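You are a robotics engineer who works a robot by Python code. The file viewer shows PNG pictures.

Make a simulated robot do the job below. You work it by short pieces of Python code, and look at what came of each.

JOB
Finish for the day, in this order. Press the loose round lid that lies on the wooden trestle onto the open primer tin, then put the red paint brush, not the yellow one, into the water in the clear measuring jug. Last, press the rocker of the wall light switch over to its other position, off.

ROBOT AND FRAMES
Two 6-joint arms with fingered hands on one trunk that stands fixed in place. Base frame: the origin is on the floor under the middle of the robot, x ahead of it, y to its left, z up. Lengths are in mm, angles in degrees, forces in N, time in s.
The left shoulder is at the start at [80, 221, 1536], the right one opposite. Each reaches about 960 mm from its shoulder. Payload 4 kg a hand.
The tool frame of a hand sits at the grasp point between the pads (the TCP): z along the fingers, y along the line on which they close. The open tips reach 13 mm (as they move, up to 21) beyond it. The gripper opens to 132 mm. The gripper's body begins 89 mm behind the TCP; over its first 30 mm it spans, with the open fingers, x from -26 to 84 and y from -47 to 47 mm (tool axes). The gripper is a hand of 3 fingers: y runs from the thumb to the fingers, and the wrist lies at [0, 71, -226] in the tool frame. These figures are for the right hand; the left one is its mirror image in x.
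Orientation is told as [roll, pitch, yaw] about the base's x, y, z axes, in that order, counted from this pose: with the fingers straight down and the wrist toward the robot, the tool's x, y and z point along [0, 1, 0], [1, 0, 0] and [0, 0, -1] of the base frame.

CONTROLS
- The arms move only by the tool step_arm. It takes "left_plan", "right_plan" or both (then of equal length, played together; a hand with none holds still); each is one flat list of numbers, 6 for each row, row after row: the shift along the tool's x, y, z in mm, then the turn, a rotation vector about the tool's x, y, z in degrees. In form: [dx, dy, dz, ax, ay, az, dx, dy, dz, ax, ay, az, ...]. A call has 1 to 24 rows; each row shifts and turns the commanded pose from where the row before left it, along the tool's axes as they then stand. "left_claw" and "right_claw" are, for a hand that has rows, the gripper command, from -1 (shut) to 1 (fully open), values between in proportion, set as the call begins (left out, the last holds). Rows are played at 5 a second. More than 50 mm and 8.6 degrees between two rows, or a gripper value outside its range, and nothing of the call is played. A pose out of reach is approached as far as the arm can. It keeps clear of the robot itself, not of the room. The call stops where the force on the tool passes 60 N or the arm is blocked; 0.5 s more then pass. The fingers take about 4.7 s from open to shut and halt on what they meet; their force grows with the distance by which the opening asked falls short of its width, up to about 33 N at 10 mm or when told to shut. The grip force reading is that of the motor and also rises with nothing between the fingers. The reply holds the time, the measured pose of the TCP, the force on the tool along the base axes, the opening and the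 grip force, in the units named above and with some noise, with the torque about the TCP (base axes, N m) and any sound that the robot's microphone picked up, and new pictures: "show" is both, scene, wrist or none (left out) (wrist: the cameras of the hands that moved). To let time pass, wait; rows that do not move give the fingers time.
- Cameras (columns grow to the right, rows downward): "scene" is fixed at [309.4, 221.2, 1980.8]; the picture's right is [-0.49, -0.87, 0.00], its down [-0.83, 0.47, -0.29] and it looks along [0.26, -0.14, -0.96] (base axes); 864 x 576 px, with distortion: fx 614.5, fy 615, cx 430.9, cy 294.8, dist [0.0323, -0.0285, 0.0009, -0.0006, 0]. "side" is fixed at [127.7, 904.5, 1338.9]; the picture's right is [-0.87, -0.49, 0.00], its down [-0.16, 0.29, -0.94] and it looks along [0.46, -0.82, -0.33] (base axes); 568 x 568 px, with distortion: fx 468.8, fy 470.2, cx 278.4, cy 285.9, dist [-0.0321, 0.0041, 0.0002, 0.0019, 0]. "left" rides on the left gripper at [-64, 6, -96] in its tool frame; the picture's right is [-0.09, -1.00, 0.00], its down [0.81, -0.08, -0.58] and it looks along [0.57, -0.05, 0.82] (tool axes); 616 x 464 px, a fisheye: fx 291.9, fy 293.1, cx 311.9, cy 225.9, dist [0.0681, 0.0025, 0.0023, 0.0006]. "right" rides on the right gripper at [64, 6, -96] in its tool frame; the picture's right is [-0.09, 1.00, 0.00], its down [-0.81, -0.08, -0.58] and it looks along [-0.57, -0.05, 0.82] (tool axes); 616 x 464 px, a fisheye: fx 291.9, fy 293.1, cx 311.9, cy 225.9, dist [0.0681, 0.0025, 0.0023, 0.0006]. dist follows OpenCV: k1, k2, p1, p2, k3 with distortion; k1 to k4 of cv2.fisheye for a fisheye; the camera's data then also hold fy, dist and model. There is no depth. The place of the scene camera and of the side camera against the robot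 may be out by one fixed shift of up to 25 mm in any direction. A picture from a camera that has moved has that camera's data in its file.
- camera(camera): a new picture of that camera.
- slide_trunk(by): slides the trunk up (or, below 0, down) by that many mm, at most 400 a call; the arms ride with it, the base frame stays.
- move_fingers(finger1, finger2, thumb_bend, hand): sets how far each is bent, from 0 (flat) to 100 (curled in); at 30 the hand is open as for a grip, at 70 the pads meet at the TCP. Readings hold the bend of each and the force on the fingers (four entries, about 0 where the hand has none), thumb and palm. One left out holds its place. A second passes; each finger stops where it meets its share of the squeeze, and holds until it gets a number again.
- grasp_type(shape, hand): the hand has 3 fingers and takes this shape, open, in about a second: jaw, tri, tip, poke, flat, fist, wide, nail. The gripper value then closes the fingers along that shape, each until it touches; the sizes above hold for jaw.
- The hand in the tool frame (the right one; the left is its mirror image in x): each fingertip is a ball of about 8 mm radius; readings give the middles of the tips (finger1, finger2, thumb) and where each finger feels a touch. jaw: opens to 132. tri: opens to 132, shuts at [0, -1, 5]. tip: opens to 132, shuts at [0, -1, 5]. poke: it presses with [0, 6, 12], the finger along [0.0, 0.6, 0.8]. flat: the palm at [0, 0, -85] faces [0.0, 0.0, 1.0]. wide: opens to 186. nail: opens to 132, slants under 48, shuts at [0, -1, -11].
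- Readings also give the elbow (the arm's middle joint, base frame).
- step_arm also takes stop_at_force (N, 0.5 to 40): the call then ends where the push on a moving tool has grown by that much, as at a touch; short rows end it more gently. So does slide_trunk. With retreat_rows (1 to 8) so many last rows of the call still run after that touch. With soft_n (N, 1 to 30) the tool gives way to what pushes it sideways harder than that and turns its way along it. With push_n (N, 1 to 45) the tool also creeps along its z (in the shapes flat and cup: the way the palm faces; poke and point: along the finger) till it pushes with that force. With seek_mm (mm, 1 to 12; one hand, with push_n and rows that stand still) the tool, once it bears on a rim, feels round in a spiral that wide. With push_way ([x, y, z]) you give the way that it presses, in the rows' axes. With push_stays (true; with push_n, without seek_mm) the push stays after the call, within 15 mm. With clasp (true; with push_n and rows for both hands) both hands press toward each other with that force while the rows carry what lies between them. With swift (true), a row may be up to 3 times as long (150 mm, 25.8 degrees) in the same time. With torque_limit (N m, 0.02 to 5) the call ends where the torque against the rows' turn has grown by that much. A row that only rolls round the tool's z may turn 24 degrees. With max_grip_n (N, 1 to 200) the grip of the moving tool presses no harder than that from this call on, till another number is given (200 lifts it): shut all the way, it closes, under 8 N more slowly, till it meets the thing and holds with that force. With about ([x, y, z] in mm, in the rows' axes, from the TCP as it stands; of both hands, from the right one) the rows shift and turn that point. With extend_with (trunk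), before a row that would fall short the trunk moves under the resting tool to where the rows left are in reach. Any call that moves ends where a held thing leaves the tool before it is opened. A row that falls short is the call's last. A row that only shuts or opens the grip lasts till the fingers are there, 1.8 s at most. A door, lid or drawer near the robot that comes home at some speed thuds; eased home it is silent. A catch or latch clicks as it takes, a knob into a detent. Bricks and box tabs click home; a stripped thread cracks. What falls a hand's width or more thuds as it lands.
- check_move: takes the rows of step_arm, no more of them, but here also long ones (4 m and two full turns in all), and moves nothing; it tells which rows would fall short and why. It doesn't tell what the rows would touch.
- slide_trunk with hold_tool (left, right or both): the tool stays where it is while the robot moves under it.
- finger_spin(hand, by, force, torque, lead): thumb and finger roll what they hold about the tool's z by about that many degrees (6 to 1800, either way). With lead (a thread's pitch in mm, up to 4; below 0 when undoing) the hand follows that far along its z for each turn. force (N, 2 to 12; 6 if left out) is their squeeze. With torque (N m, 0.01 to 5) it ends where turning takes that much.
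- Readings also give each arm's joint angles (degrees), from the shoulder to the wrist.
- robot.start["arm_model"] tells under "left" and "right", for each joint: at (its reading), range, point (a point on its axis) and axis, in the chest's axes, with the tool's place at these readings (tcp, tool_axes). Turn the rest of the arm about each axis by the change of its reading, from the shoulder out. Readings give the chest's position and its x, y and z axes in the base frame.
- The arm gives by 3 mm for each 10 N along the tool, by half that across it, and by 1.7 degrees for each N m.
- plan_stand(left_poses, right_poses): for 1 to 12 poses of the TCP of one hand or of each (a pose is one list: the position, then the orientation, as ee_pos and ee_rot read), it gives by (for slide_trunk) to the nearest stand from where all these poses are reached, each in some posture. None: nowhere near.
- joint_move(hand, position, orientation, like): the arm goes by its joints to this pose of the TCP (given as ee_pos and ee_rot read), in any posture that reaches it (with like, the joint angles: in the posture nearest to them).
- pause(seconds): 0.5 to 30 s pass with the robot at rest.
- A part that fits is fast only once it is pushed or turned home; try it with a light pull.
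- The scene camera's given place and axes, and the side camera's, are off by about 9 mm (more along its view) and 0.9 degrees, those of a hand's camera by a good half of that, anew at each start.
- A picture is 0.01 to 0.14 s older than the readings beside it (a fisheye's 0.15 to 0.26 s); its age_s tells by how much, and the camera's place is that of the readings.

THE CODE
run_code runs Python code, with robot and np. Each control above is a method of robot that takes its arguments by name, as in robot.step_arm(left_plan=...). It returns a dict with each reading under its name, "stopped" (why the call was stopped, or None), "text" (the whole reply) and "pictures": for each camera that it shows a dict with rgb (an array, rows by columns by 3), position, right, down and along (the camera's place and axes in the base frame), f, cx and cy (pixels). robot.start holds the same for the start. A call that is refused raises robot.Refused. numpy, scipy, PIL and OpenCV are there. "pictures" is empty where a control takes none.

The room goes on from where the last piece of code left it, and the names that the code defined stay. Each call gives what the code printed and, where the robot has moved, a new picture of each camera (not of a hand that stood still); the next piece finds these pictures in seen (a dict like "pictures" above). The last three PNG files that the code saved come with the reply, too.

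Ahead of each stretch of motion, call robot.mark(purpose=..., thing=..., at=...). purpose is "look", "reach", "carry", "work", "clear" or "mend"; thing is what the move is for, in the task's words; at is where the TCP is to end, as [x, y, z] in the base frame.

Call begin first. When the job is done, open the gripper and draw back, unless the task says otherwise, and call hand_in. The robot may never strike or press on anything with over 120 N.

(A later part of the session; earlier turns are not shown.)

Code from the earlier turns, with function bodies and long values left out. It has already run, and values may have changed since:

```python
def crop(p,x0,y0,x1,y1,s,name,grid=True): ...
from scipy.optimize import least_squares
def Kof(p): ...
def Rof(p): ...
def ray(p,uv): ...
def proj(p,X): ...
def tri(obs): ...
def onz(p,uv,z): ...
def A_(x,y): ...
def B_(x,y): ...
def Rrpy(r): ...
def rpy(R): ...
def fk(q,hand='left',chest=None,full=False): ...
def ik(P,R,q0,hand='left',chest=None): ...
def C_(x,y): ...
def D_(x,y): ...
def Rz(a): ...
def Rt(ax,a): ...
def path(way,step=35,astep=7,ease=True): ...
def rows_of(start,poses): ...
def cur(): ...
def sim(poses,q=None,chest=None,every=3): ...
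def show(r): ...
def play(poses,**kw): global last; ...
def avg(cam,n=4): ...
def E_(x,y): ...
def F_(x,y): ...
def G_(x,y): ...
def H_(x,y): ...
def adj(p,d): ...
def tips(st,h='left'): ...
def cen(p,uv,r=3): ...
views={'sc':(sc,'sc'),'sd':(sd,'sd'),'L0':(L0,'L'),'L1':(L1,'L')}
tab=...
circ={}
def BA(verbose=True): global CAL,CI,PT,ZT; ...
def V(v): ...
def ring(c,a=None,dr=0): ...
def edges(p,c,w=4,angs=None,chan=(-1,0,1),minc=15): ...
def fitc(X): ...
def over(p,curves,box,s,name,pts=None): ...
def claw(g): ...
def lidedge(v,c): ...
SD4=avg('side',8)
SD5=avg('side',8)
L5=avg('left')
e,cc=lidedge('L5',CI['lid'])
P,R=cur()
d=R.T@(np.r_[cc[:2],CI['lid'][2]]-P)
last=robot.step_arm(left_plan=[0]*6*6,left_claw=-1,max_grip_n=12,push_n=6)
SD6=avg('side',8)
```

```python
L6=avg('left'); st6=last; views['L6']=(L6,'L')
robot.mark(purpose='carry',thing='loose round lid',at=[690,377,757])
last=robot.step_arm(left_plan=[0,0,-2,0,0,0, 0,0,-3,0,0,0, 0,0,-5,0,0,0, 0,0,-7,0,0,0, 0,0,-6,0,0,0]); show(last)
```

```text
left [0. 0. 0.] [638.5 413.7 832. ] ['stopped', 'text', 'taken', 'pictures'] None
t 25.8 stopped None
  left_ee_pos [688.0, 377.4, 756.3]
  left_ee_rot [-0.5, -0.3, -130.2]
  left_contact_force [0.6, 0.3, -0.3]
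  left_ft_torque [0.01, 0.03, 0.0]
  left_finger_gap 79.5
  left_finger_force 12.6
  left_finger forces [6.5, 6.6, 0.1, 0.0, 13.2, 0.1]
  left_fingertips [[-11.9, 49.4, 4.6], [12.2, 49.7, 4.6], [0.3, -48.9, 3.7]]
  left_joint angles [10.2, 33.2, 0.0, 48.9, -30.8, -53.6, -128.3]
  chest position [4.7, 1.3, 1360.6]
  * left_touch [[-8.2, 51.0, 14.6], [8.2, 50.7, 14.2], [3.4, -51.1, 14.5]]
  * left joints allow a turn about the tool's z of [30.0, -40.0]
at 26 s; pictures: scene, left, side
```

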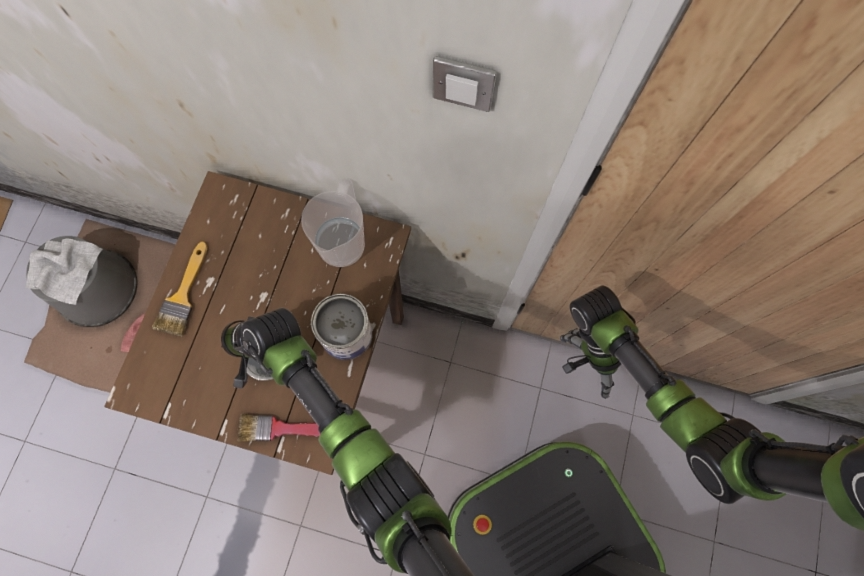

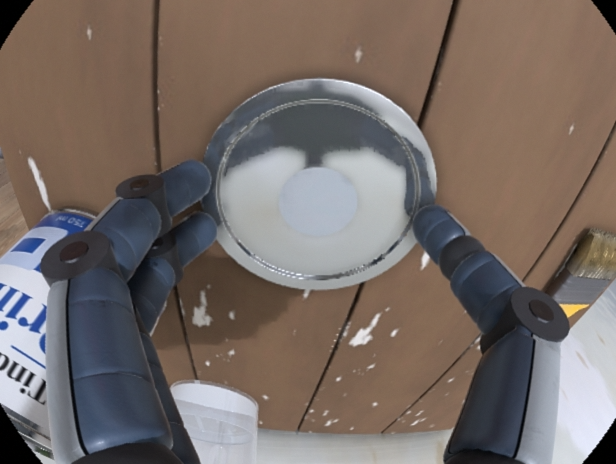

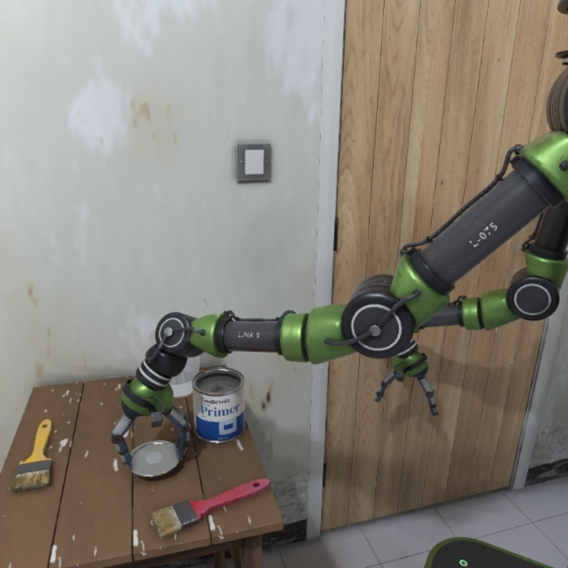

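```python
t=tri([(V('sc'),A_(479,604)),(V('sd'),B_(591,356))]); print(t); t=t[0]
Rg=Rrpy([-0.3,-0.2,-130])
pp=path([cur(),([686,366,825],Rg),([676,318,878],Rg),([662,250,886],Rg),([t[0],t[1],878],Rg)],step=20)
sim(pp,every=6)
robot.mark(purpose='carry',thing='loose round lid onto the primer tin',at=[float(t[0]),float(t[1]),878])
play(pp)
L7=avg('left'); SD7=avg('side',8); st7=last; views['L7']=(L7,'L')
over(V('L7'),[ring([*t,54])],(170,20,470,310),3,'a.png')
over(adj(SD7,CAL['sd']),[ring([*t,54])],(175,325,265,410),10,'b.png')
```

```text
(array([654.73, 214.  , 832.93]), [0.1, 0.1])
0 [688. 377. 765.] [  10.   33.    0.   50.  -30.  -55. -129.] 
6 [680. 339. 865.] [   6.   30.    0.   73.  -28.  -74. -136.] 
12 [659. 237. 885.] [  -4.   26.    0.   82.  -32.  -83. -129.] 
14 [655. 214. 878.] [  -7.   26.    0.   82.  -33.  -84. -127.] 
t 29.3 stopped None
  left_ee_pos [655.7, 214.9, 874.7]
  left_ee_rot [-0.2, 0.0, -130.1]
  left_contact_force [0.8, -0.4, 0.6]
  left_ft_torque [0.03, 0.0, -0.02]
  left_finger_gap 79.5
  left_finger_force 11.9
  left_finger forces [6.4, 6.7, 0.1, 0.0, 13.1, 0.0]
  left_fingertips [[-12.0, 48.7, 4.1], [12.2, 49.7, 4.6], [0.3, -48.9, 3.7]]
  left_joint angles [-6.6, 25.0, 0.0, 82.1, -32.8, -83.5, -126.7]
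  chest position [4.5, 0.8, 1360.7]
  * left_touch [[-8.5, 50.9, 13.5], [7.5, 50.3, 13.8], [3.0, -51.0, 13.1]]
  * left joints allow a turn about the tool's z of [40.0, -60.0]
left [0. 0. 0.] [604.2 251.6 971.7] ['stopped', 'text', 'taken', 'pictures'] None
side [0. 0. 0.] [ 127.7  904.5 1338.9] ['stopped', 'text', 'taken', 'pictures'] None
at 29 s; pictures: scene, left, side, a.png, b.png
```

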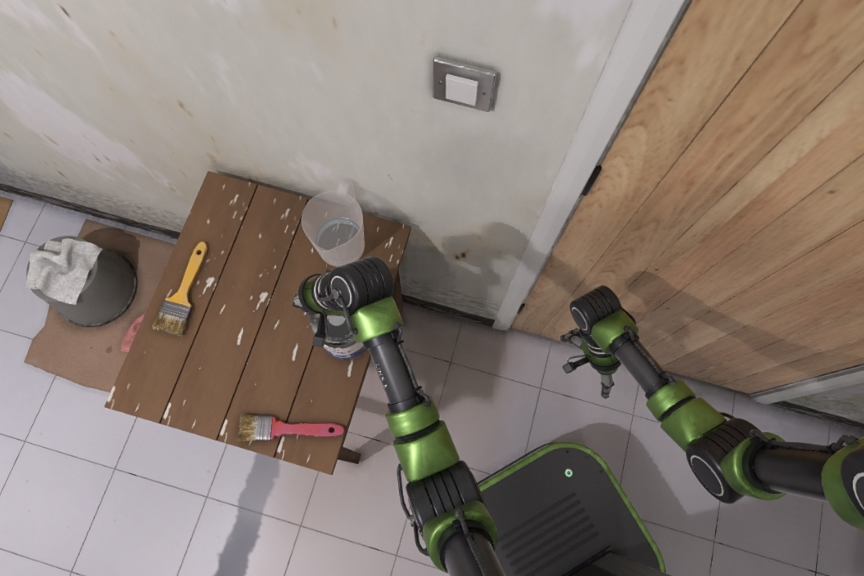

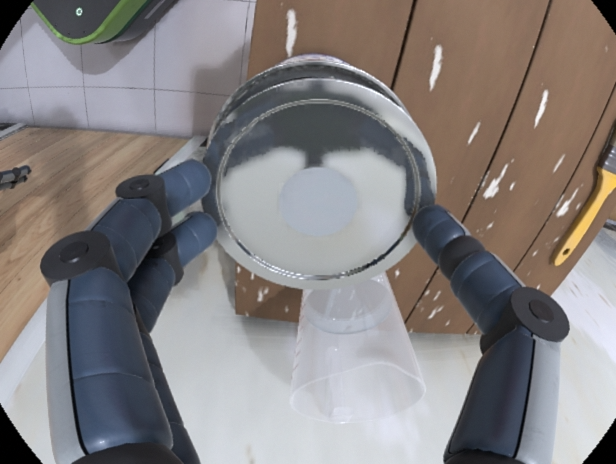

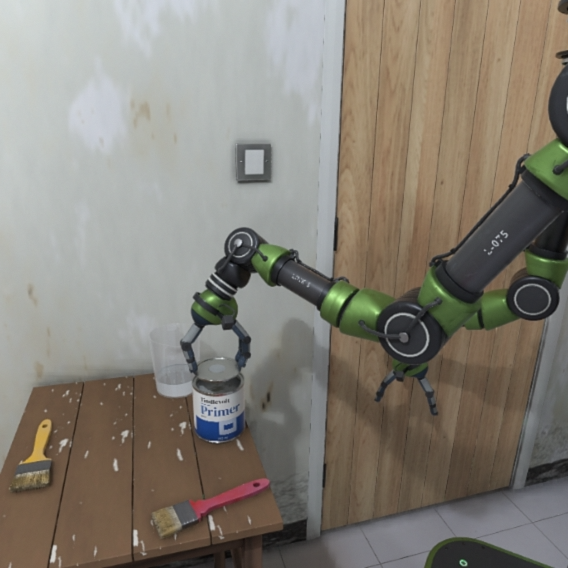

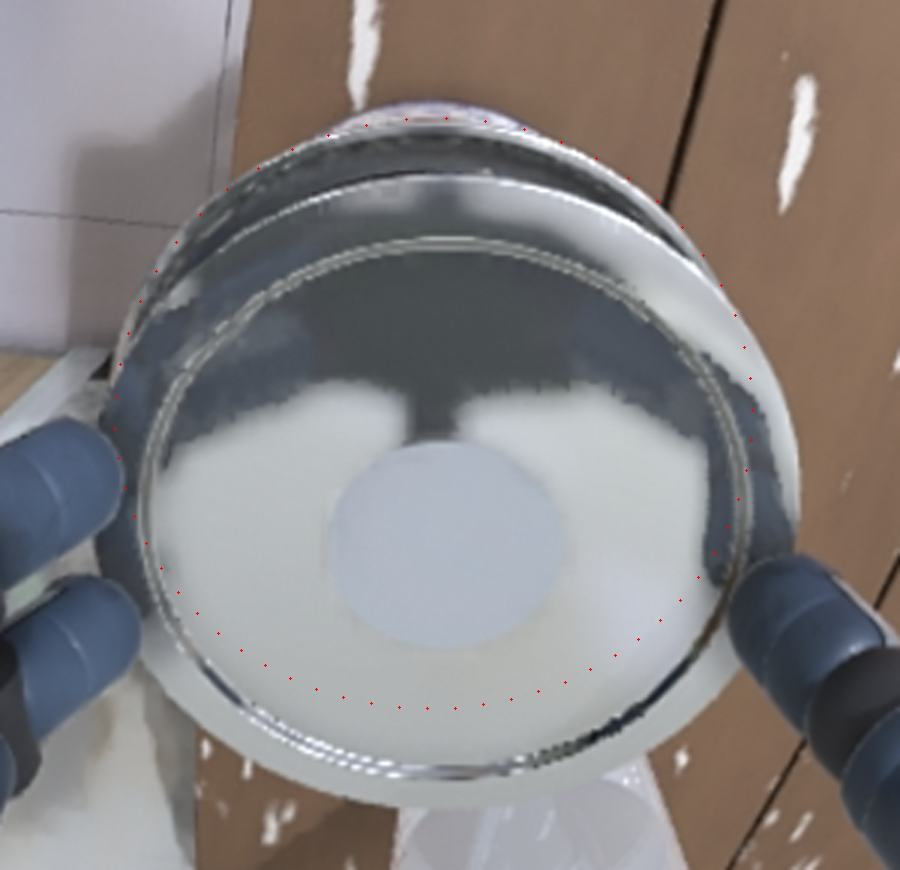

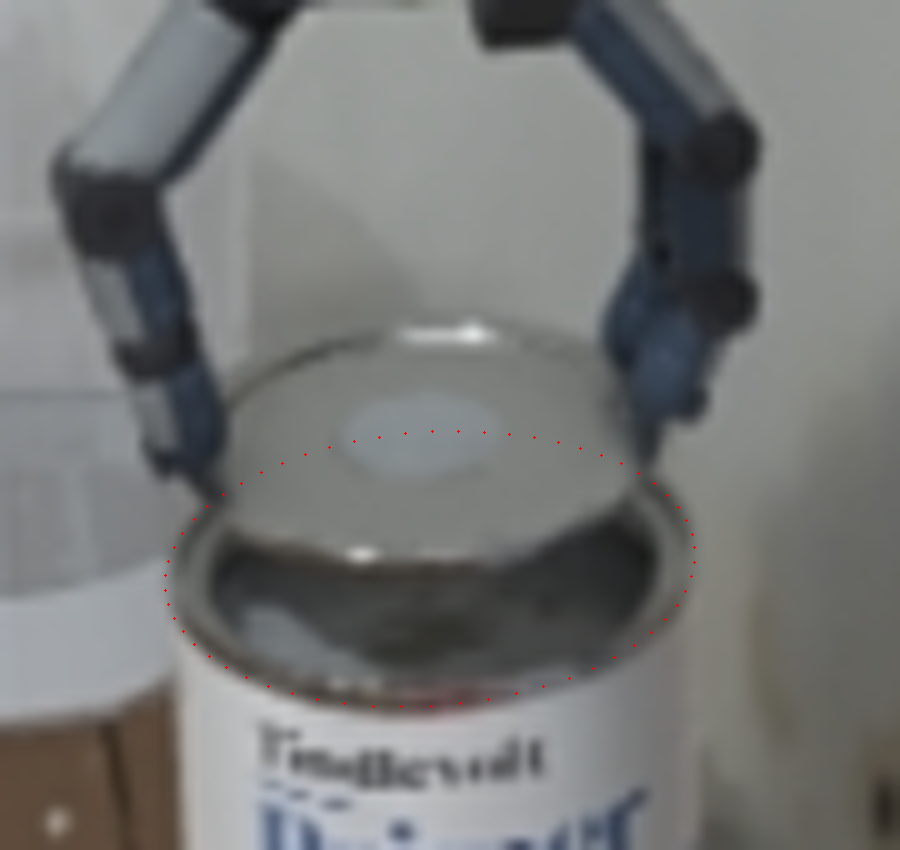

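```python
for k in ['dot','dot2','blob','d3','d4','d5','d6']:
    v='L7';u=proj(V(v),PT[k]); r={'blob':13}.get(k,5)
    if k in('blob','d4','dot2'):
        u2=cen(L7,u,r); print(k,u,None if u2 is None else np.array(u2)-u)
        if u2 is not None and np.linalg.norm(u2-u)<5: tab[k][v]=u2
ct=np.r_[t,54]
# lid in the hand
P,R=cur()
e6,c6=lidedge('L6',CI['lid']); P6=np.array(st6['left_ee_pos']);R6=Rrpy(st6['left_ee_rot']); print('L6 in tool',R6.T@(np.r_[c6[:2],CI['lid'][2]]-P6))
zl=P[2]-12.8
c7,_=fitc(onz(V('L7'),e6,zl)); print('lid now',c7,R.T@(np.r_[c7[:2],zl]-P))
e7=edges(V('L7'),ct,3.5,angs=np.arange(75,122,3),chan=(0,0,1),minc=-100)
man=np.array([(117,362),(131,315),(152,270),(177,232),(205,203),(245,175),(290,150)])/3+[170-.5,20-.5]
e7=np.r_[e7,man]
esc=edges(V('sc'),ct,4,angs=np.arange(-80,130,6),chan=(0,0,1),minc=20)
l1=np.array([(418,560),(420,585),(410,615),(385,640),(340,662),(280,668),(220,660),(160,640),(105,612),(400,505),(360,455),(300,408),(230,372),(160,355)])/4+[130-.5,190-.5]
sdp=np.array([B_(461,365),B_(721,345),B_(600,285),B_(520,300),B_(690,305),B_(585,430),B_(500,412),B_(680,402)])
for z in (830,832,834):
    print(z,[ (v,fitc(onz(V(v),e,z))[0]) for v,e in [('L7',e7),('sc',esc),('L1',l1),('sd',sdp)]])
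circ['tin']={'x0':ct,'obs':{'L7':e7,'sc':esc,'L1':l1,'sd':sdp}}
BA()
c7,_=fitc(onz(V('L7'),e6,zl)); print('lid now',c7,'tin',CI['tin'])
print('side says',tri([(adj(SD7,CAL['sd']),(175+42.0-.5,325+43.4-.5)),(V('L7'),(318.3,203))]))
over(V('L7'),[ring(CI['tin']),ring([*c7[:2],zl,c7[2]])],(190,40,450,300),4,'a.png',e7)
```

```text
dot2 [516.37  -6.15] None
blob [471.74 133.84] [ 1.58 -0.74]
d4 [509.91 186.36] [ 1.66 -0.54]
L6 47 [689.83 376.26  49.95] 0.18954415444072784
L6 in tool [-0.08  0.66 12.41]
lid now [656.63 213.8   50.65] [ 1.47  0.24 12.79]
830 [('L7', array([656.63, 212.2 ,  56.22])), ('sc', array([656.04, 214.78,  54.64])), ('L1', array([654.11, 207.44,  57.06])), ('sd', array([659.9 , 207.73,  55.15]))]
832 [('L7', array([655.85, 212.7 ,  55.4 ])), ('sc', array([655.44, 214.78,  54.55])), ('L1', array([652.76, 210.39,  56.28])), ('sd', array([657.84, 210.43,  54.93]))]
834 [('L7', array([655.07, 213.2 ,  54.58])), ('sc', array([654.85, 214.79,  54.45])), ('L1', array([651.41, 213.33,  55.5 ])), ('sd', array([655.77, 213.13,  54.71]))]
circ lid sc -0.0 0.29
circ lid sd -0.26 0.44
circ lid L1 0.41 0.57
circ lid L2 -0.27 0.6
circ lid L3 0.12 0.22
circ tin L7 -0.1 0.76
circ tin sc 0.08 0.85
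circ tin L1 -0.1 1.9
circ tin sd 0.18 1.36
{'sc': array([  8.01, -10.4 ,   6.57,  -0.26,   0.26,  -0.48]), 'sd': array([-0.73, -5.63, 20.73, -0.36, -0.01, -0.33]), 'L': array([-4.4 , -1.3 ,  5.33,  0.03,  0.47, -0.01])} table 719.8957081464171 {'lid': array([688.62, 377.28, 723.77,  49.56]), 'tin': array([654.58, 213.75, 833.92,  54.39])}
c3 sd [ 0.34 -1.94]
c2 sd [ 0.45 -1.49]
dot L1 [1.29 0.82]
c1 L1 [-2.37 -1.82]
dot L2 [-2.46 -0.84]
known L1 [2.14 1.94]
known L1 [-0.41  1.8 ]
known L2 [-1.8  -0.83]
known L2 [-1.7  -0.33]
known L2 [-2.3   0.09]
lid now [656.67 213.94  50.79] tin [654.58 213.75 833.92  54.39]
side says (array([655.42, 214.85, 862.39]), [0.1, 0.1])
at 29 s; pictures: a.png
```

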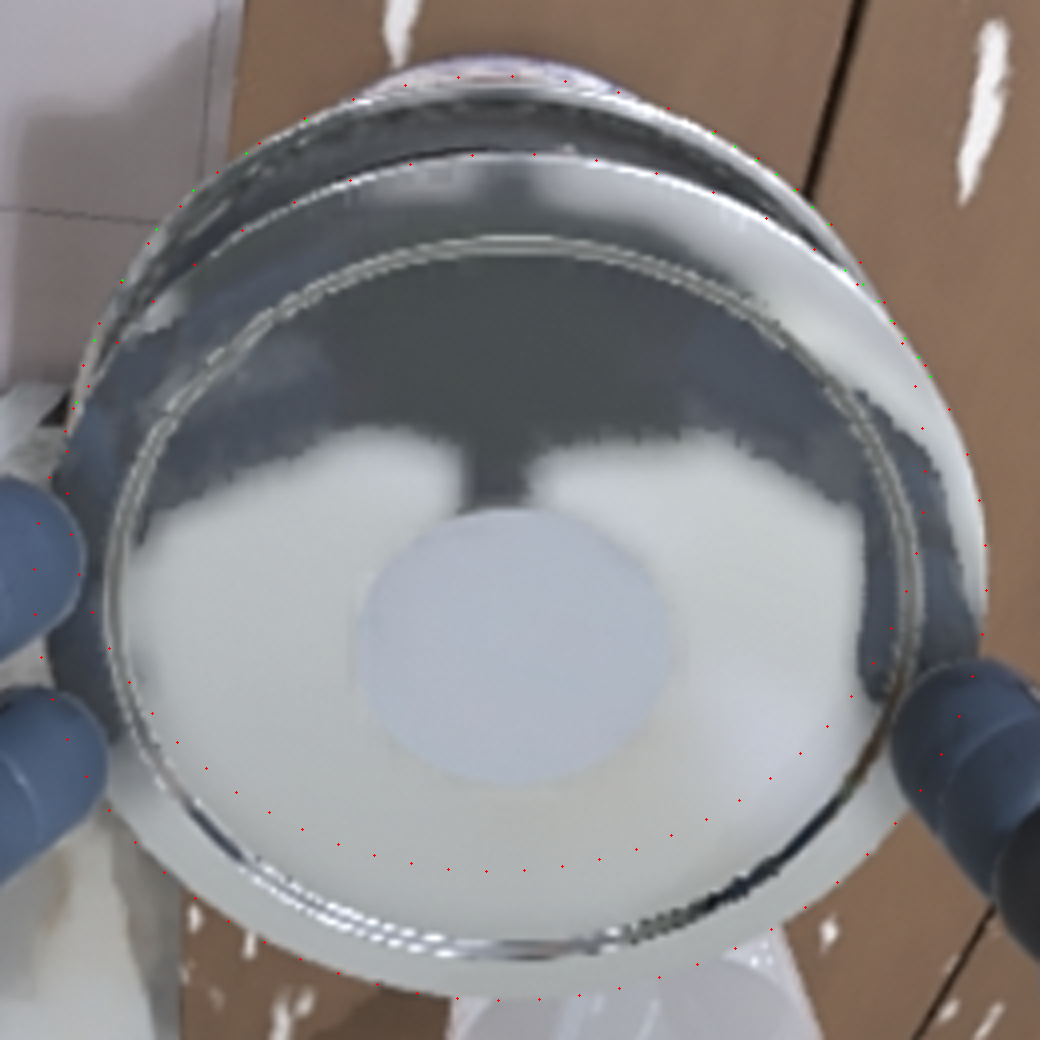

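```python
robot.mark(purpose='carry',thing='loose round lid onto the primer tin',at=[654.9,213.7,847])
Rg=Rrpy([-0.3,-0.1,-130.1])
play([(np.array([655.2,214.1,866]),Rg),(np.array([654.9,213.7,858.5]),Rg),(np.array([654.9,213.7,854.5]),Rg)])
L8=avg('left'); SD8=avg('side',8); st8=last; views['L8']=(L8,'L')
over(V('L8'),[ring(CI['tin'])],(190,50,450,310),4,'a.png')
over(adj(SD8,CAL['sd']),[ring(CI['tin'])],(175,335,265,420),10,'b.png')
```

```text
t 30.3 stopped None
  left_ee_pos [654.3, 213.1, 853.5]
  left_ee_rot [-0.2, 0.0, -130.1]
  left_contact_force [0.0, 0.9, -0.3]
  left_ft_torque [0.02, 0.03, 0.0]
  left_finger_gap 79.1
  left_finger_force 11.8
  left_finger forces [5.7, 6.1, 0.0, 0.0, 12.6, 0.0]
  left_fingertips [[-12.0, 48.7, 4.1], [12.2, 49.7, 4.6], [0.3, -48.9, 3.7]]
  left_joint angles [-6.8, 24.5, 0.0, 79.5, -33.1, -81.1, -124.9]
  chest position [4.5, 0.8, 1360.7]
  * left_touch [[-6.6, 51.4, 14.5], [6.5, 51.6, 14.9], [3.9, -52.6, 13.3]]
  * left joints allow a turn about the tool's z of [40.0, -70.0]
left [0. 0. 0.] [603.9 247.4 952.3] ['stopped', 'text', 'taken', 'pictures'] None
side [0. 0. 0.] [ 127.7  904.5 1338.9] ['stopped', 'text', 'taken', 'pictures'] None
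at 30 s; pictures: scene, left, side, a.png, b.png
```

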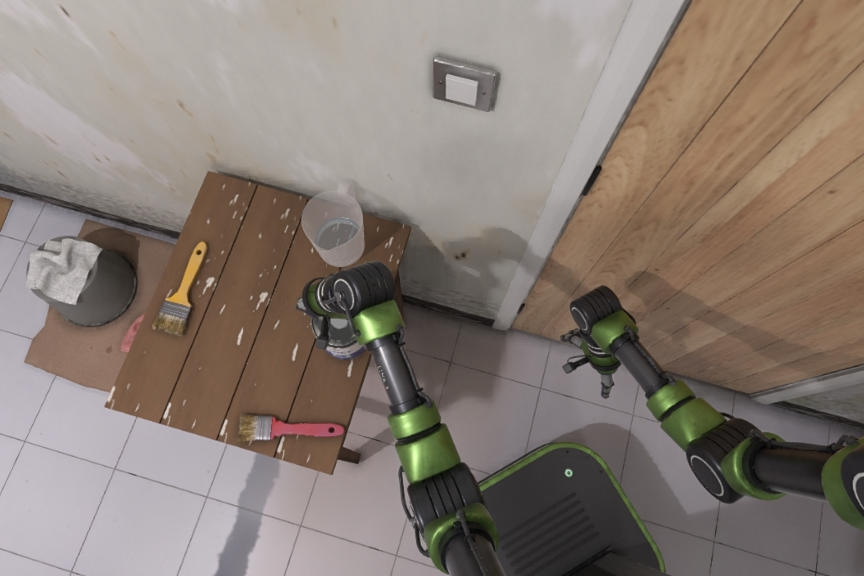

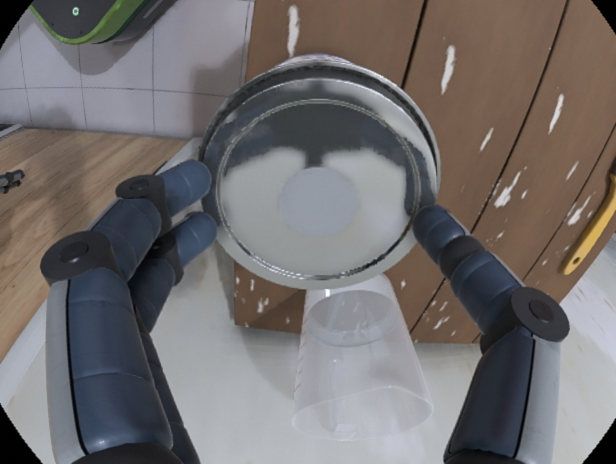

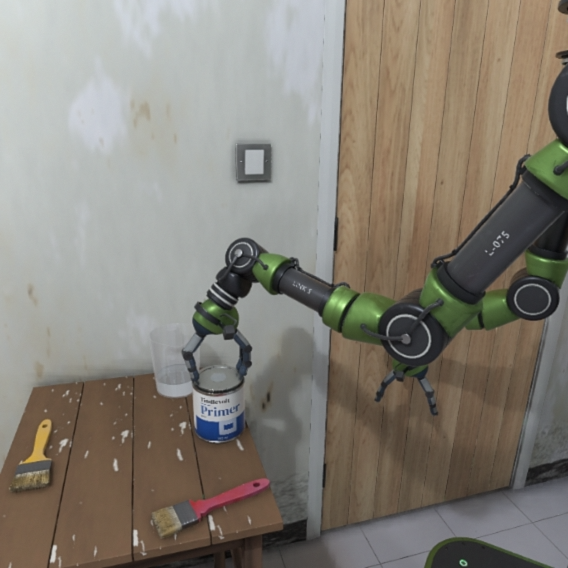

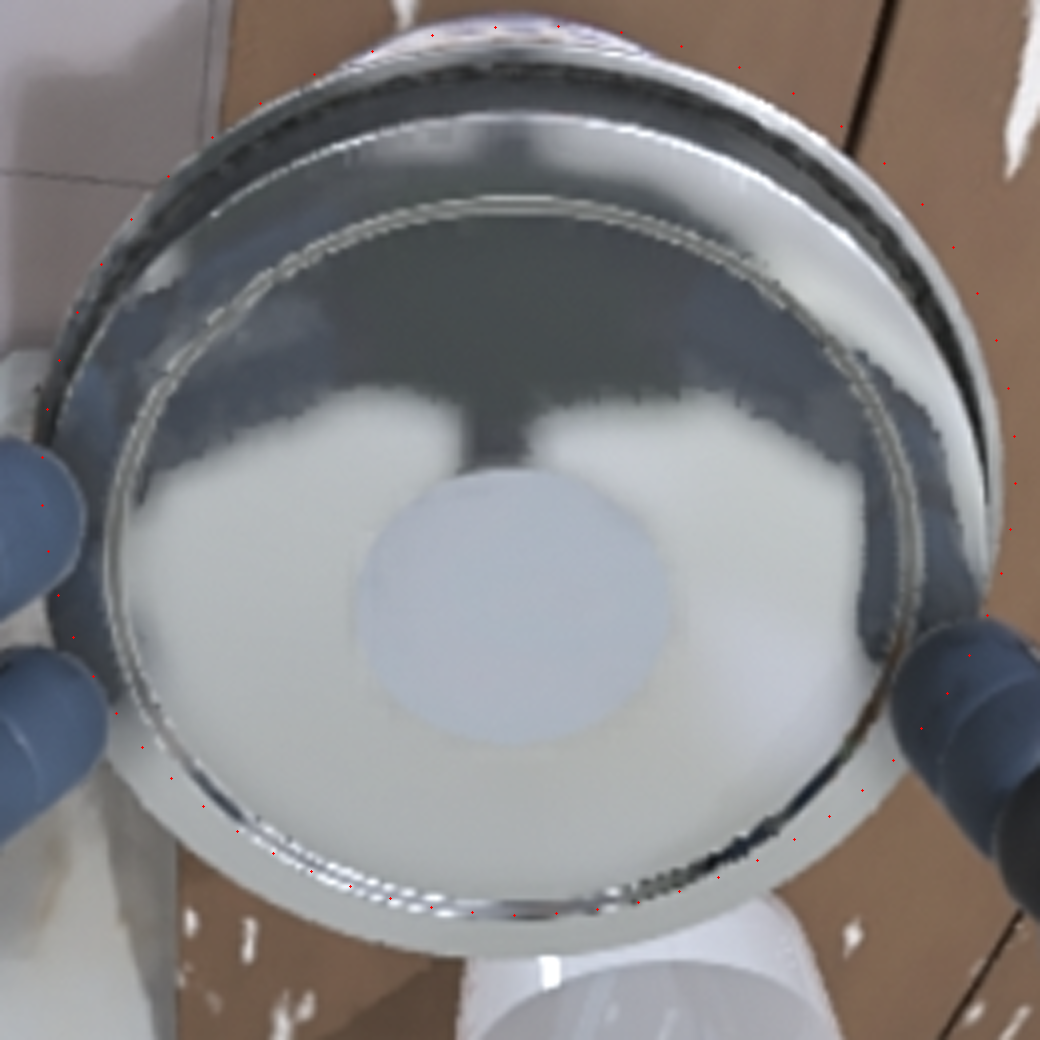

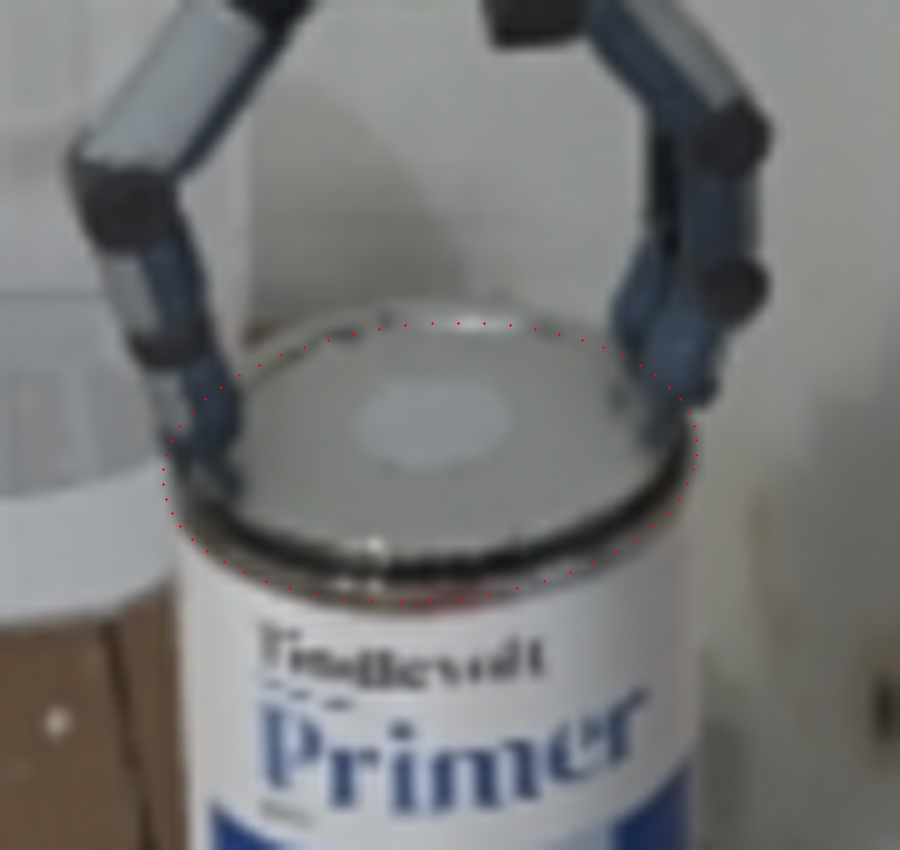

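```python
tm=np.array([(36,420),(45,372),(72,315),(105,258),(150,200),(205,150),(270,106),(330,77),(680,63),(750,90),(820,130),(880,182),(935,250),(975,325),(997,410),(1003,490),(997,560)])/4+[190-.5,50-.5]
def fitR(v,e,r):
    def f(x):
        X=onz(V(v),e,x[2]); return np.linalg.norm(X[:,:2]-x[:2],axis=1)-r
    s=least_squares(f,[655,214,835],loss='soft_l1',f_scale=.3); return s.x,s.fun.std().round(2)
P,R=cur()
l=fitR('L8',e6,49.56); print('lid',l)
for r_ in (53.8,54.4): 
    tt=fitR('L8',tm,r_); print('tin',tt,'offset tool',R.T@(tt[0]-l[0]))
```

```text
lid (array([654.89, 210.6 , 844.85]), np.float64(0.18))
tin (array([654.35, 212.35, 835.64]), np.float64(0.16)) offset tool [-1.52 -0.99  9.21]
tin (array([654.92, 212.01, 834.39]), np.float64(0.16)) offset tool [-0.86 -1.1  10.46]
at 30 s; pictures: none, as the robot has not moved
```

```python
last=robot.step_arm(left_plan=[-1.0,-0.9,1.5,0,0,0]+[0,0,1.5,0,0,0]*10,stop_at_force=3); show(last)
L9=avg('left'); SD9=avg('side',8); st9=last; views['L9']=(L9,'L')
crop(L9,180,45,460,315,4,'a.png',False)
crop(SD9,175,335,265,420,10,'b.png',False)
```

```text
t 31.6 stopped stopped in row 4 (left hand): the force on the tool changed by as much as was asked; the commanded pose now lies on the row's line, as far along as the tool got
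  left_ee_pos [655.3, 212.6, 853.8]
  left_ee_rot [-0.2, -0.1, -130.1]
  left_contact_force [0.4, 1.4, 0.0]
  left_ft_torque [0.0, 0.02, 0.0]
  left_finger_gap 79.2
  left_finger_force 11.5
  left_finger forces [5.4, 5.8, 0.0, 0.1, 13.2, 0.1]
  left_fingertips [[-12.0, 48.7, 4.1], [12.2, 48.5, 4.7], [0.3, -48.9, 3.7]]
  left_joint angles [-6.8, 24.4, 0.0, 79.5, -33.0, -81.0, -124.8]
  chest position [4.6, 0.9, 1360.6]
  * left_touch [[-6.8, 52.0, 14.6], [6.7, 50.3, 13.6], [3.9, -51.8, 13.0]]
  * left joints allow a turn about the tool's z of [40.0, -70.0]
  * stopped in row 4 (left hand) the force on the tool changed by as much as was asked; the commanded pose now lies on the row's line, as far along as the tool got
left [0. 0. 0.] [603.  249.1 950.6] ['stopped', 'text', 'taken', 'pictures'] None
side [0. 0. 0.] [ 127.7  904.5 1338.9] ['stopped', 'text', 'taken', 'pictures'] None
at 32 s; pictures: scene, side, a.png, b.png
```

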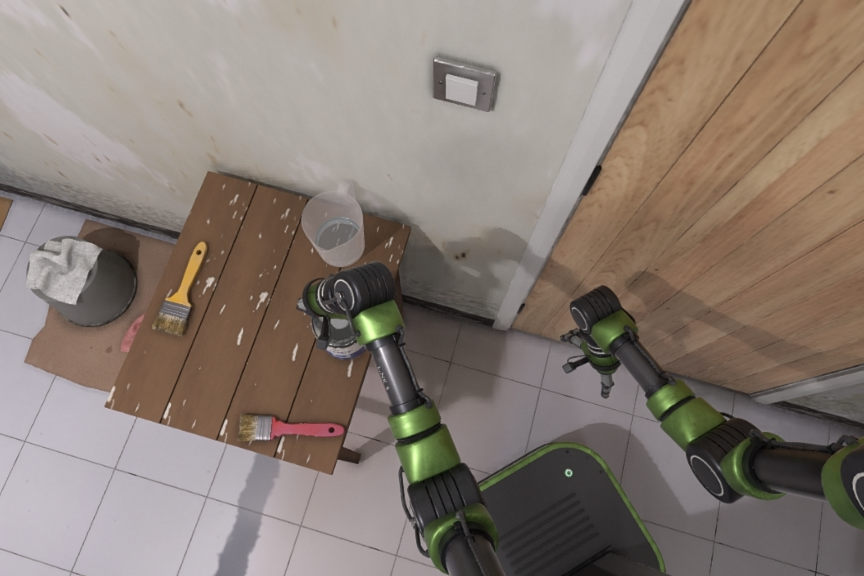

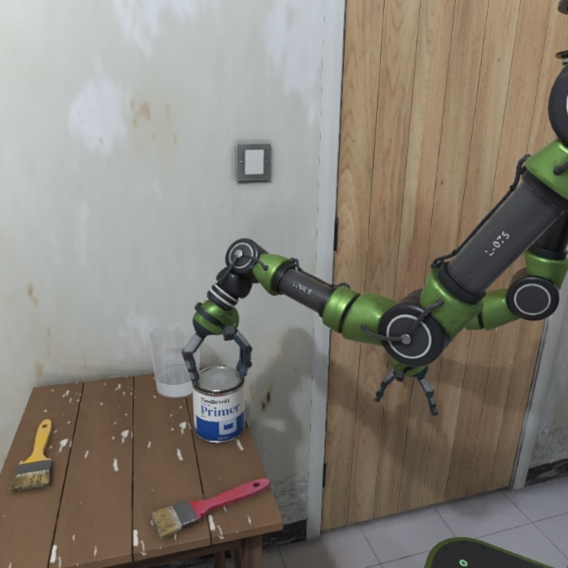

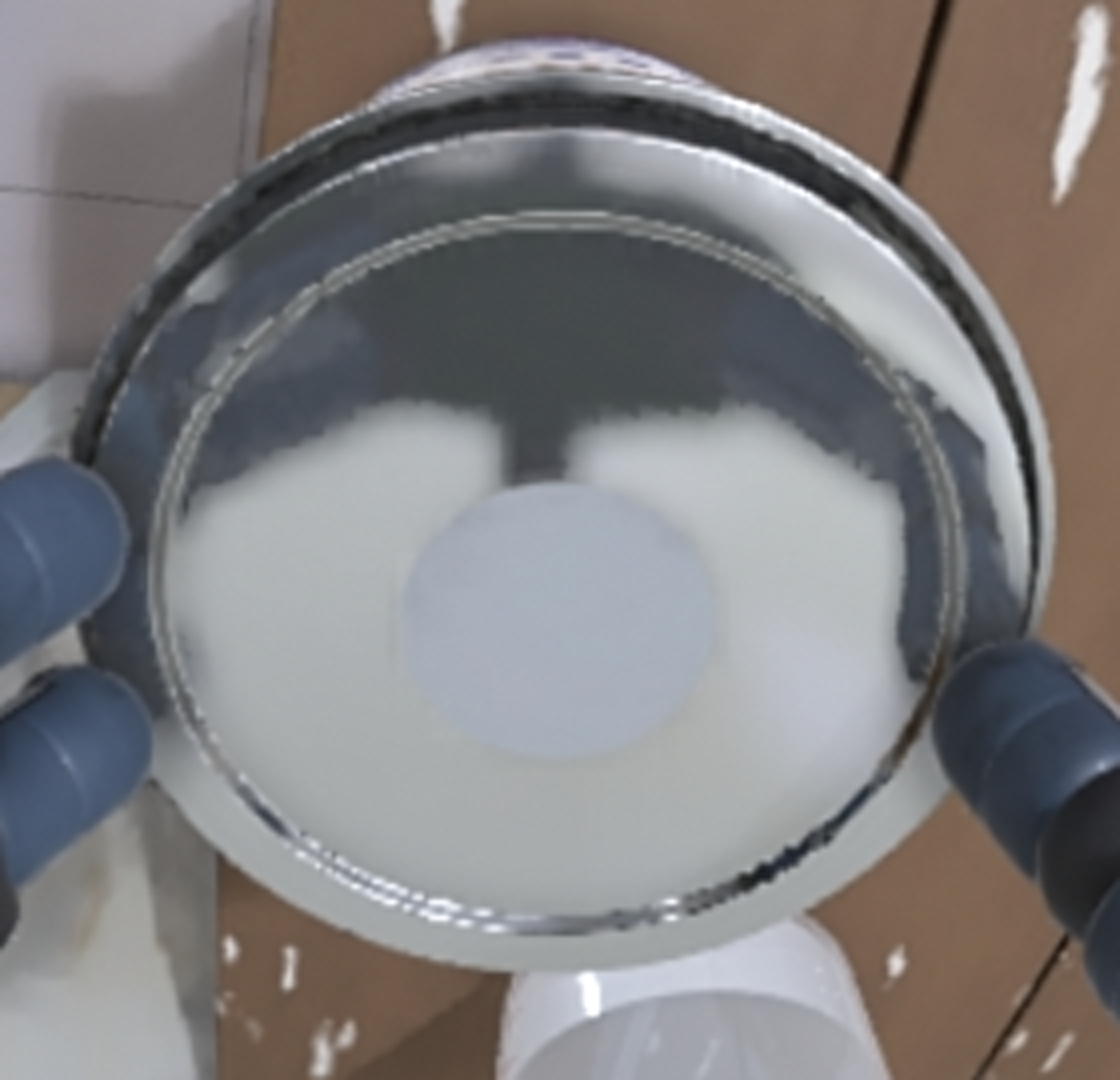

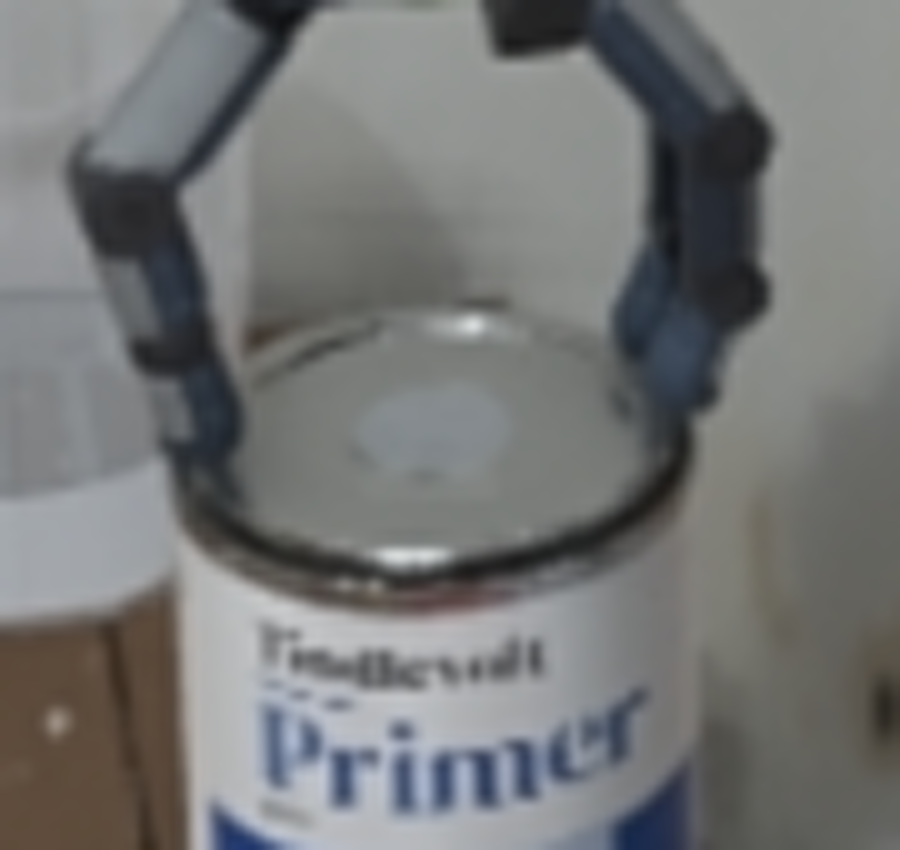

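```python
robot.mark(purpose='work',thing='loose round lid onto the primer tin',at=[655,213,847])
last=robot.step_arm(left_plan=[0]*6*10,push_n=35); show(last)
L10=avg('left'); SD10=avg('side',8); st10=last; views['L10']=(L10,'L')
crop(L10,180,45,460,315,4,'a.png',False)
crop(SD10,175,335,265,420,10,'b.png',False)
```

```text
t 33.8 stopped None
  left_ee_pos [653.8, 212.3, 851.0]
  left_ee_rot [0.3, -0.1, -130.1]
  left_contact_force [-6.9, 4.4, 34.1]
  left_ft_torque [-0.24, 0.36, -0.05]
  left_finger_gap 75.8
  left_finger_force 12.3
  left_finger forces [14.4, 13.1, 0.1, 0.0, 18.3, 0.0]
  left_fingertips [[-12.5, 50.3, 4.7], [12.3, 49.8, 4.7], [0.2, -47.3, 2.8]]
  left_joint angles [-6.5, 24.9, 0.0, 77.8, -32.7, -79.7, -124.3]
  chest position [-2.4, -1.7, 1361.8]
  * left_mean force [-4.58, 3.48, 26.92]
  * left_touch [[-10.4, 50.2, 12.9], [8.9, 48.6, 13.7], [2.0, -50.3, 12.3]]
  * right_mean force [0.05, 0.02, 0.0]
  * left joints allow a turn about the tool's z of [40.0, -80.0]
  * heard snap
left [0. 0. 0.] [602.8 250.6 946.6] ['stopped', 'text', 'taken', 'pictures'] None
side [0. 0. 0.] [ 127.7  904.5 1338.9] ['stopped', 'text', 'taken', 'pictures'] None
at 34 s; pictures: scene, left, side, a.png, b.png
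```

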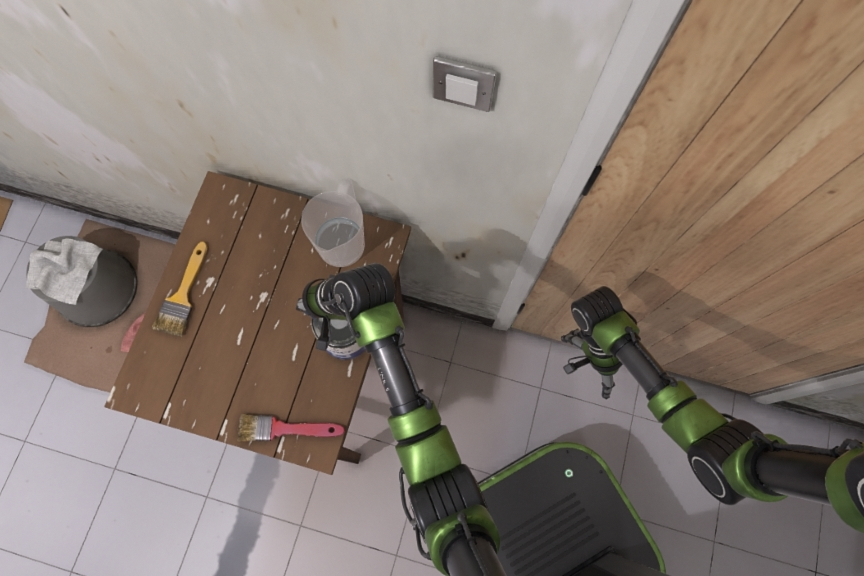

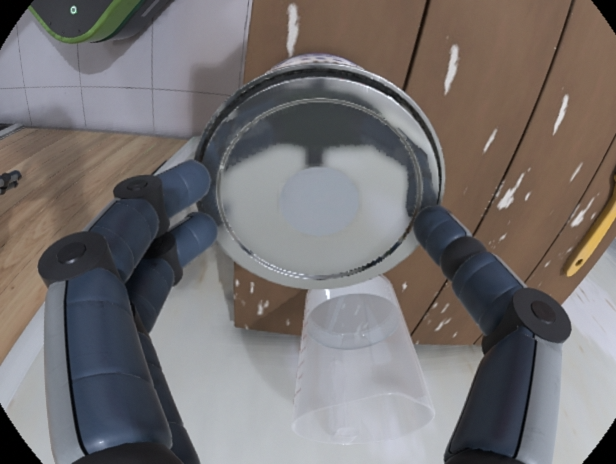

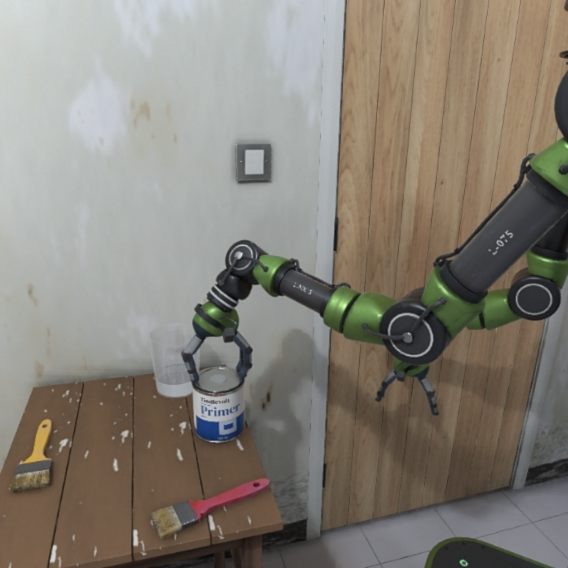

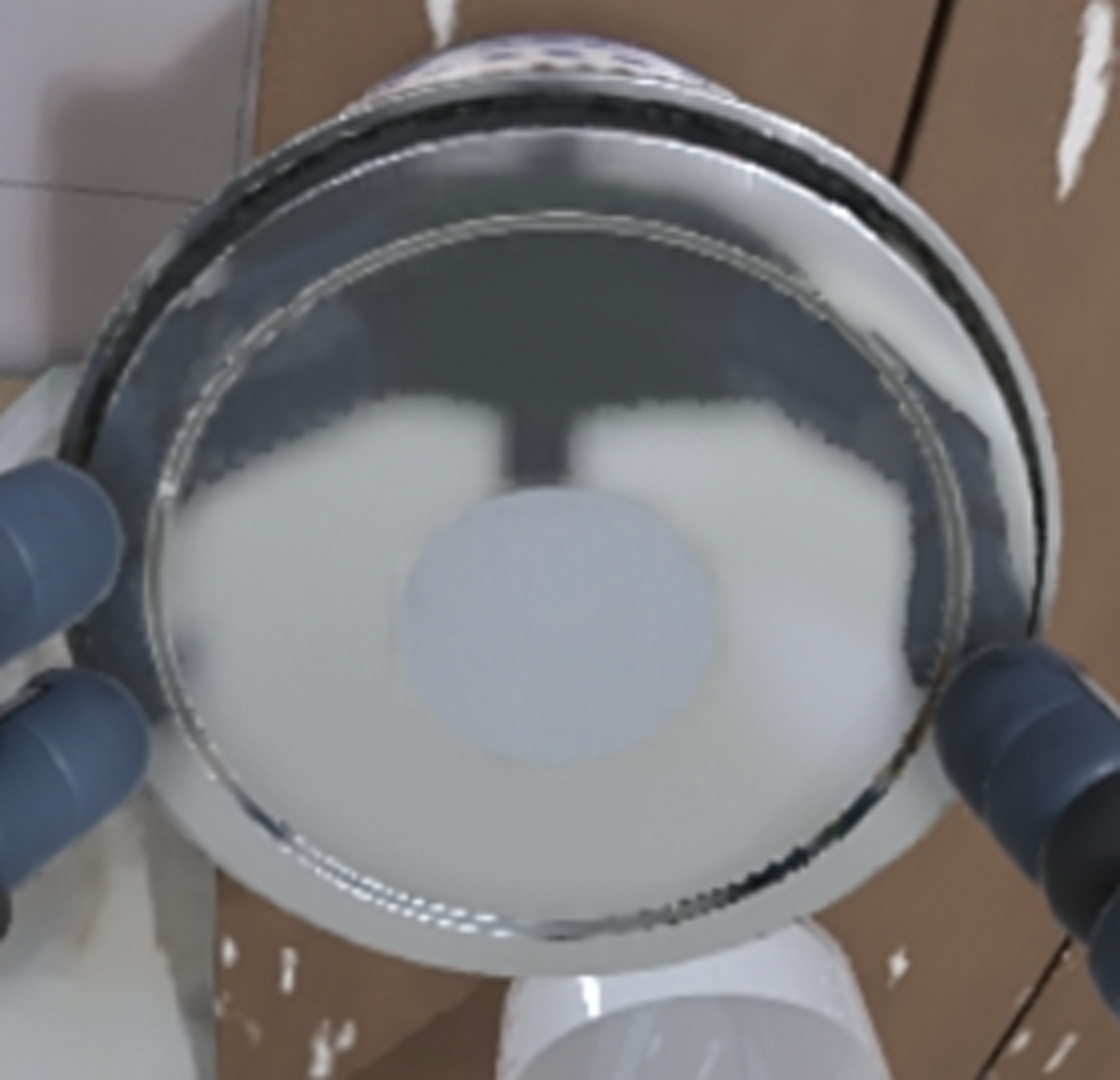

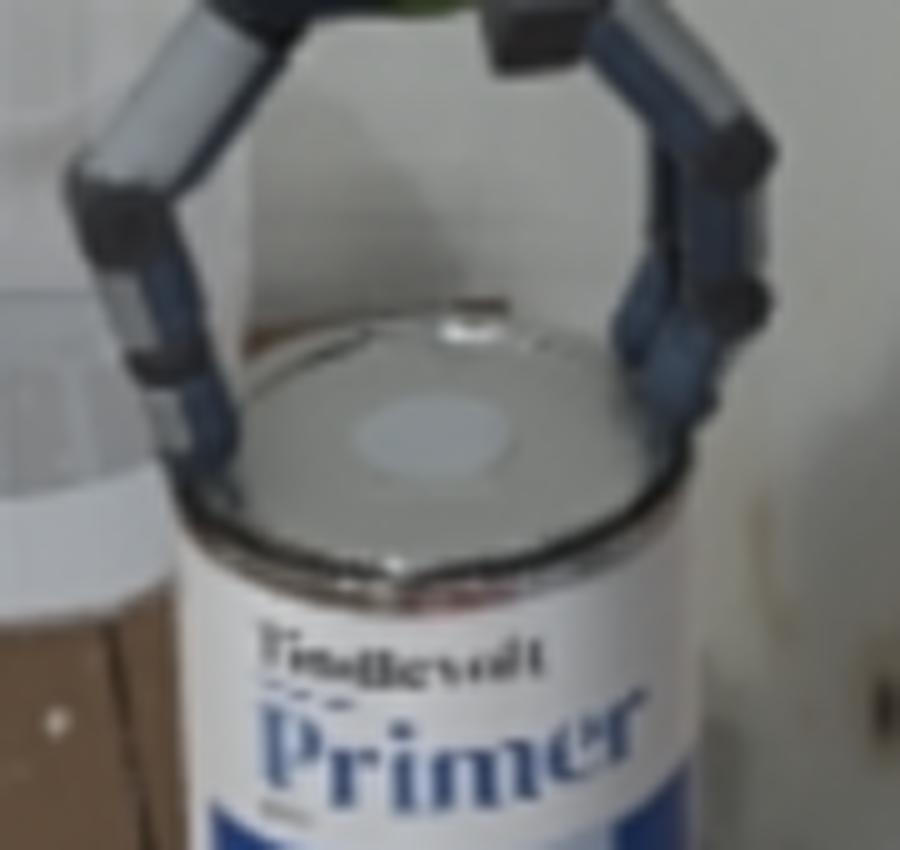

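```python
robot.mark(purpose='work',thing='lid on the primer tin (light pull check)',at=[654,213,852])
last=robot.step_arm(left_plan=[0,0,-4,0,0,0, 0,0,-4,0,0,0, 0,0,-2,0,0,0]+[0]*18); show(last)
```

```text
t 35.1 stopped None
  left_ee_pos [653.9, 212.5, 851.2]
  left_ee_rot [0.2, -0.2, -130.1]
  left_contact_force [-2.1, 1.1, 17.1]
  left_ft_torque [-0.23, 0.24, 0.03]
  left_finger_gap 76.2
  left_finger_force 12.0
  left_finger forces [10.8, 10.6, 0.1, 0.0, 16.6, 0.1]
  left_fingertips [[-12.5, 50.3, 4.7], [12.3, 49.8, 4.7], [0.2, -47.3, 2.8]]
  left_joint angles [-6.5, 24.6, 0.0, 78.5, -32.7, -80.1, -124.6]
  chest position [0.3, -0.3, 1361.1]
  * left_mean force [-2.16, 1.6, 17.09]
  * left_touch [[-9.0, 50.8, 13.2], [9.5, 50.3, 12.7], [2.6, -50.6, 12.2]]
  * right_mean force [-0.28, -0.01, 0.13]
  * left joints allow a turn about the tool's z of [40.0, -70.0]
at 35 s; pictures: scene, side
```

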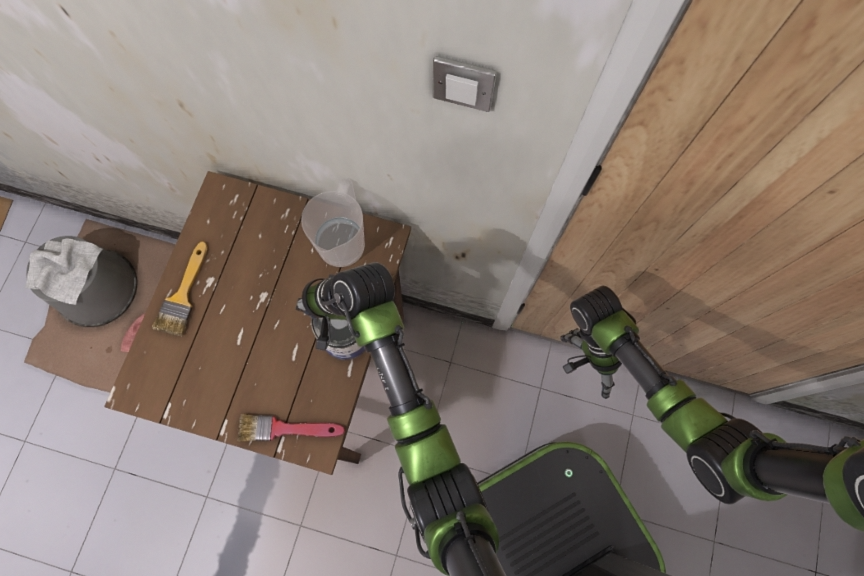

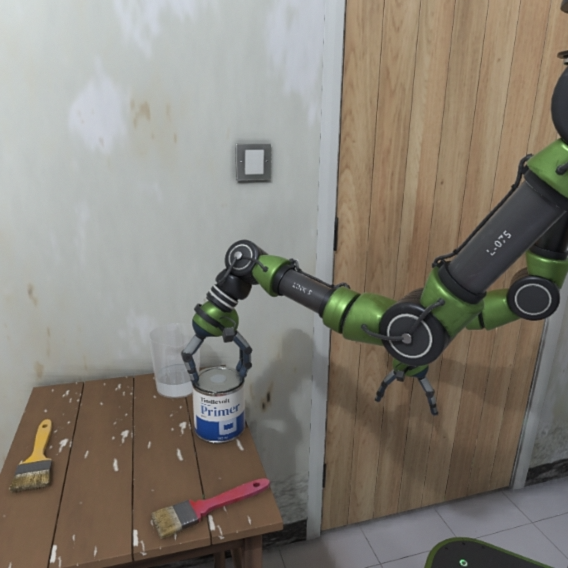

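```python
last=robot.step_arm(left_plan=[0,0,-4,0,0,0, 0,0,-4,0,0,0, 0,0,-2.5,0,0,0, 0,0,-1.2,0,0,0]+[0]*24); show(last)
```

```text
t 36.8 stopped None
  left_ee_pos [654.2, 212.1, 851.0]
  left_ee_rot [-0.2, -0.2, -130.0]
  left_contact_force [1.3, 0.4, -5.4]
  left_ft_torque [-0.03, 0.04, 0.04]
  left_finger_gap 79.1
  left_finger_force 12.0
  left_finger forces [7.0, 7.7, 0.1, 0.0, 14.5, 0.0]
  left_fingertips [[-12.9, 49.0, 5.8], [11.2, 48.3, 5.3], [-0.2, -49.3, 3.7]]
  left_joint angles [-6.8, 24.2, 0.0, 79.6, -33.0, -81.0, -124.7]
  chest position [5.5, 0.6, 1361.7]
  * left_mean force [1.53, 0.08, -5.35]
  * left_touch [[-8.1, 49.8, 14.3], [7.9, 49.1, 14.0], [2.7, -52.6, 12.5]]
  * right_mean force [-0.14, -0.23, 0.22]
  * left joints allow a turn about the tool's z of [40.0, -60.0]
at 37 s; pictures: scene, side
```

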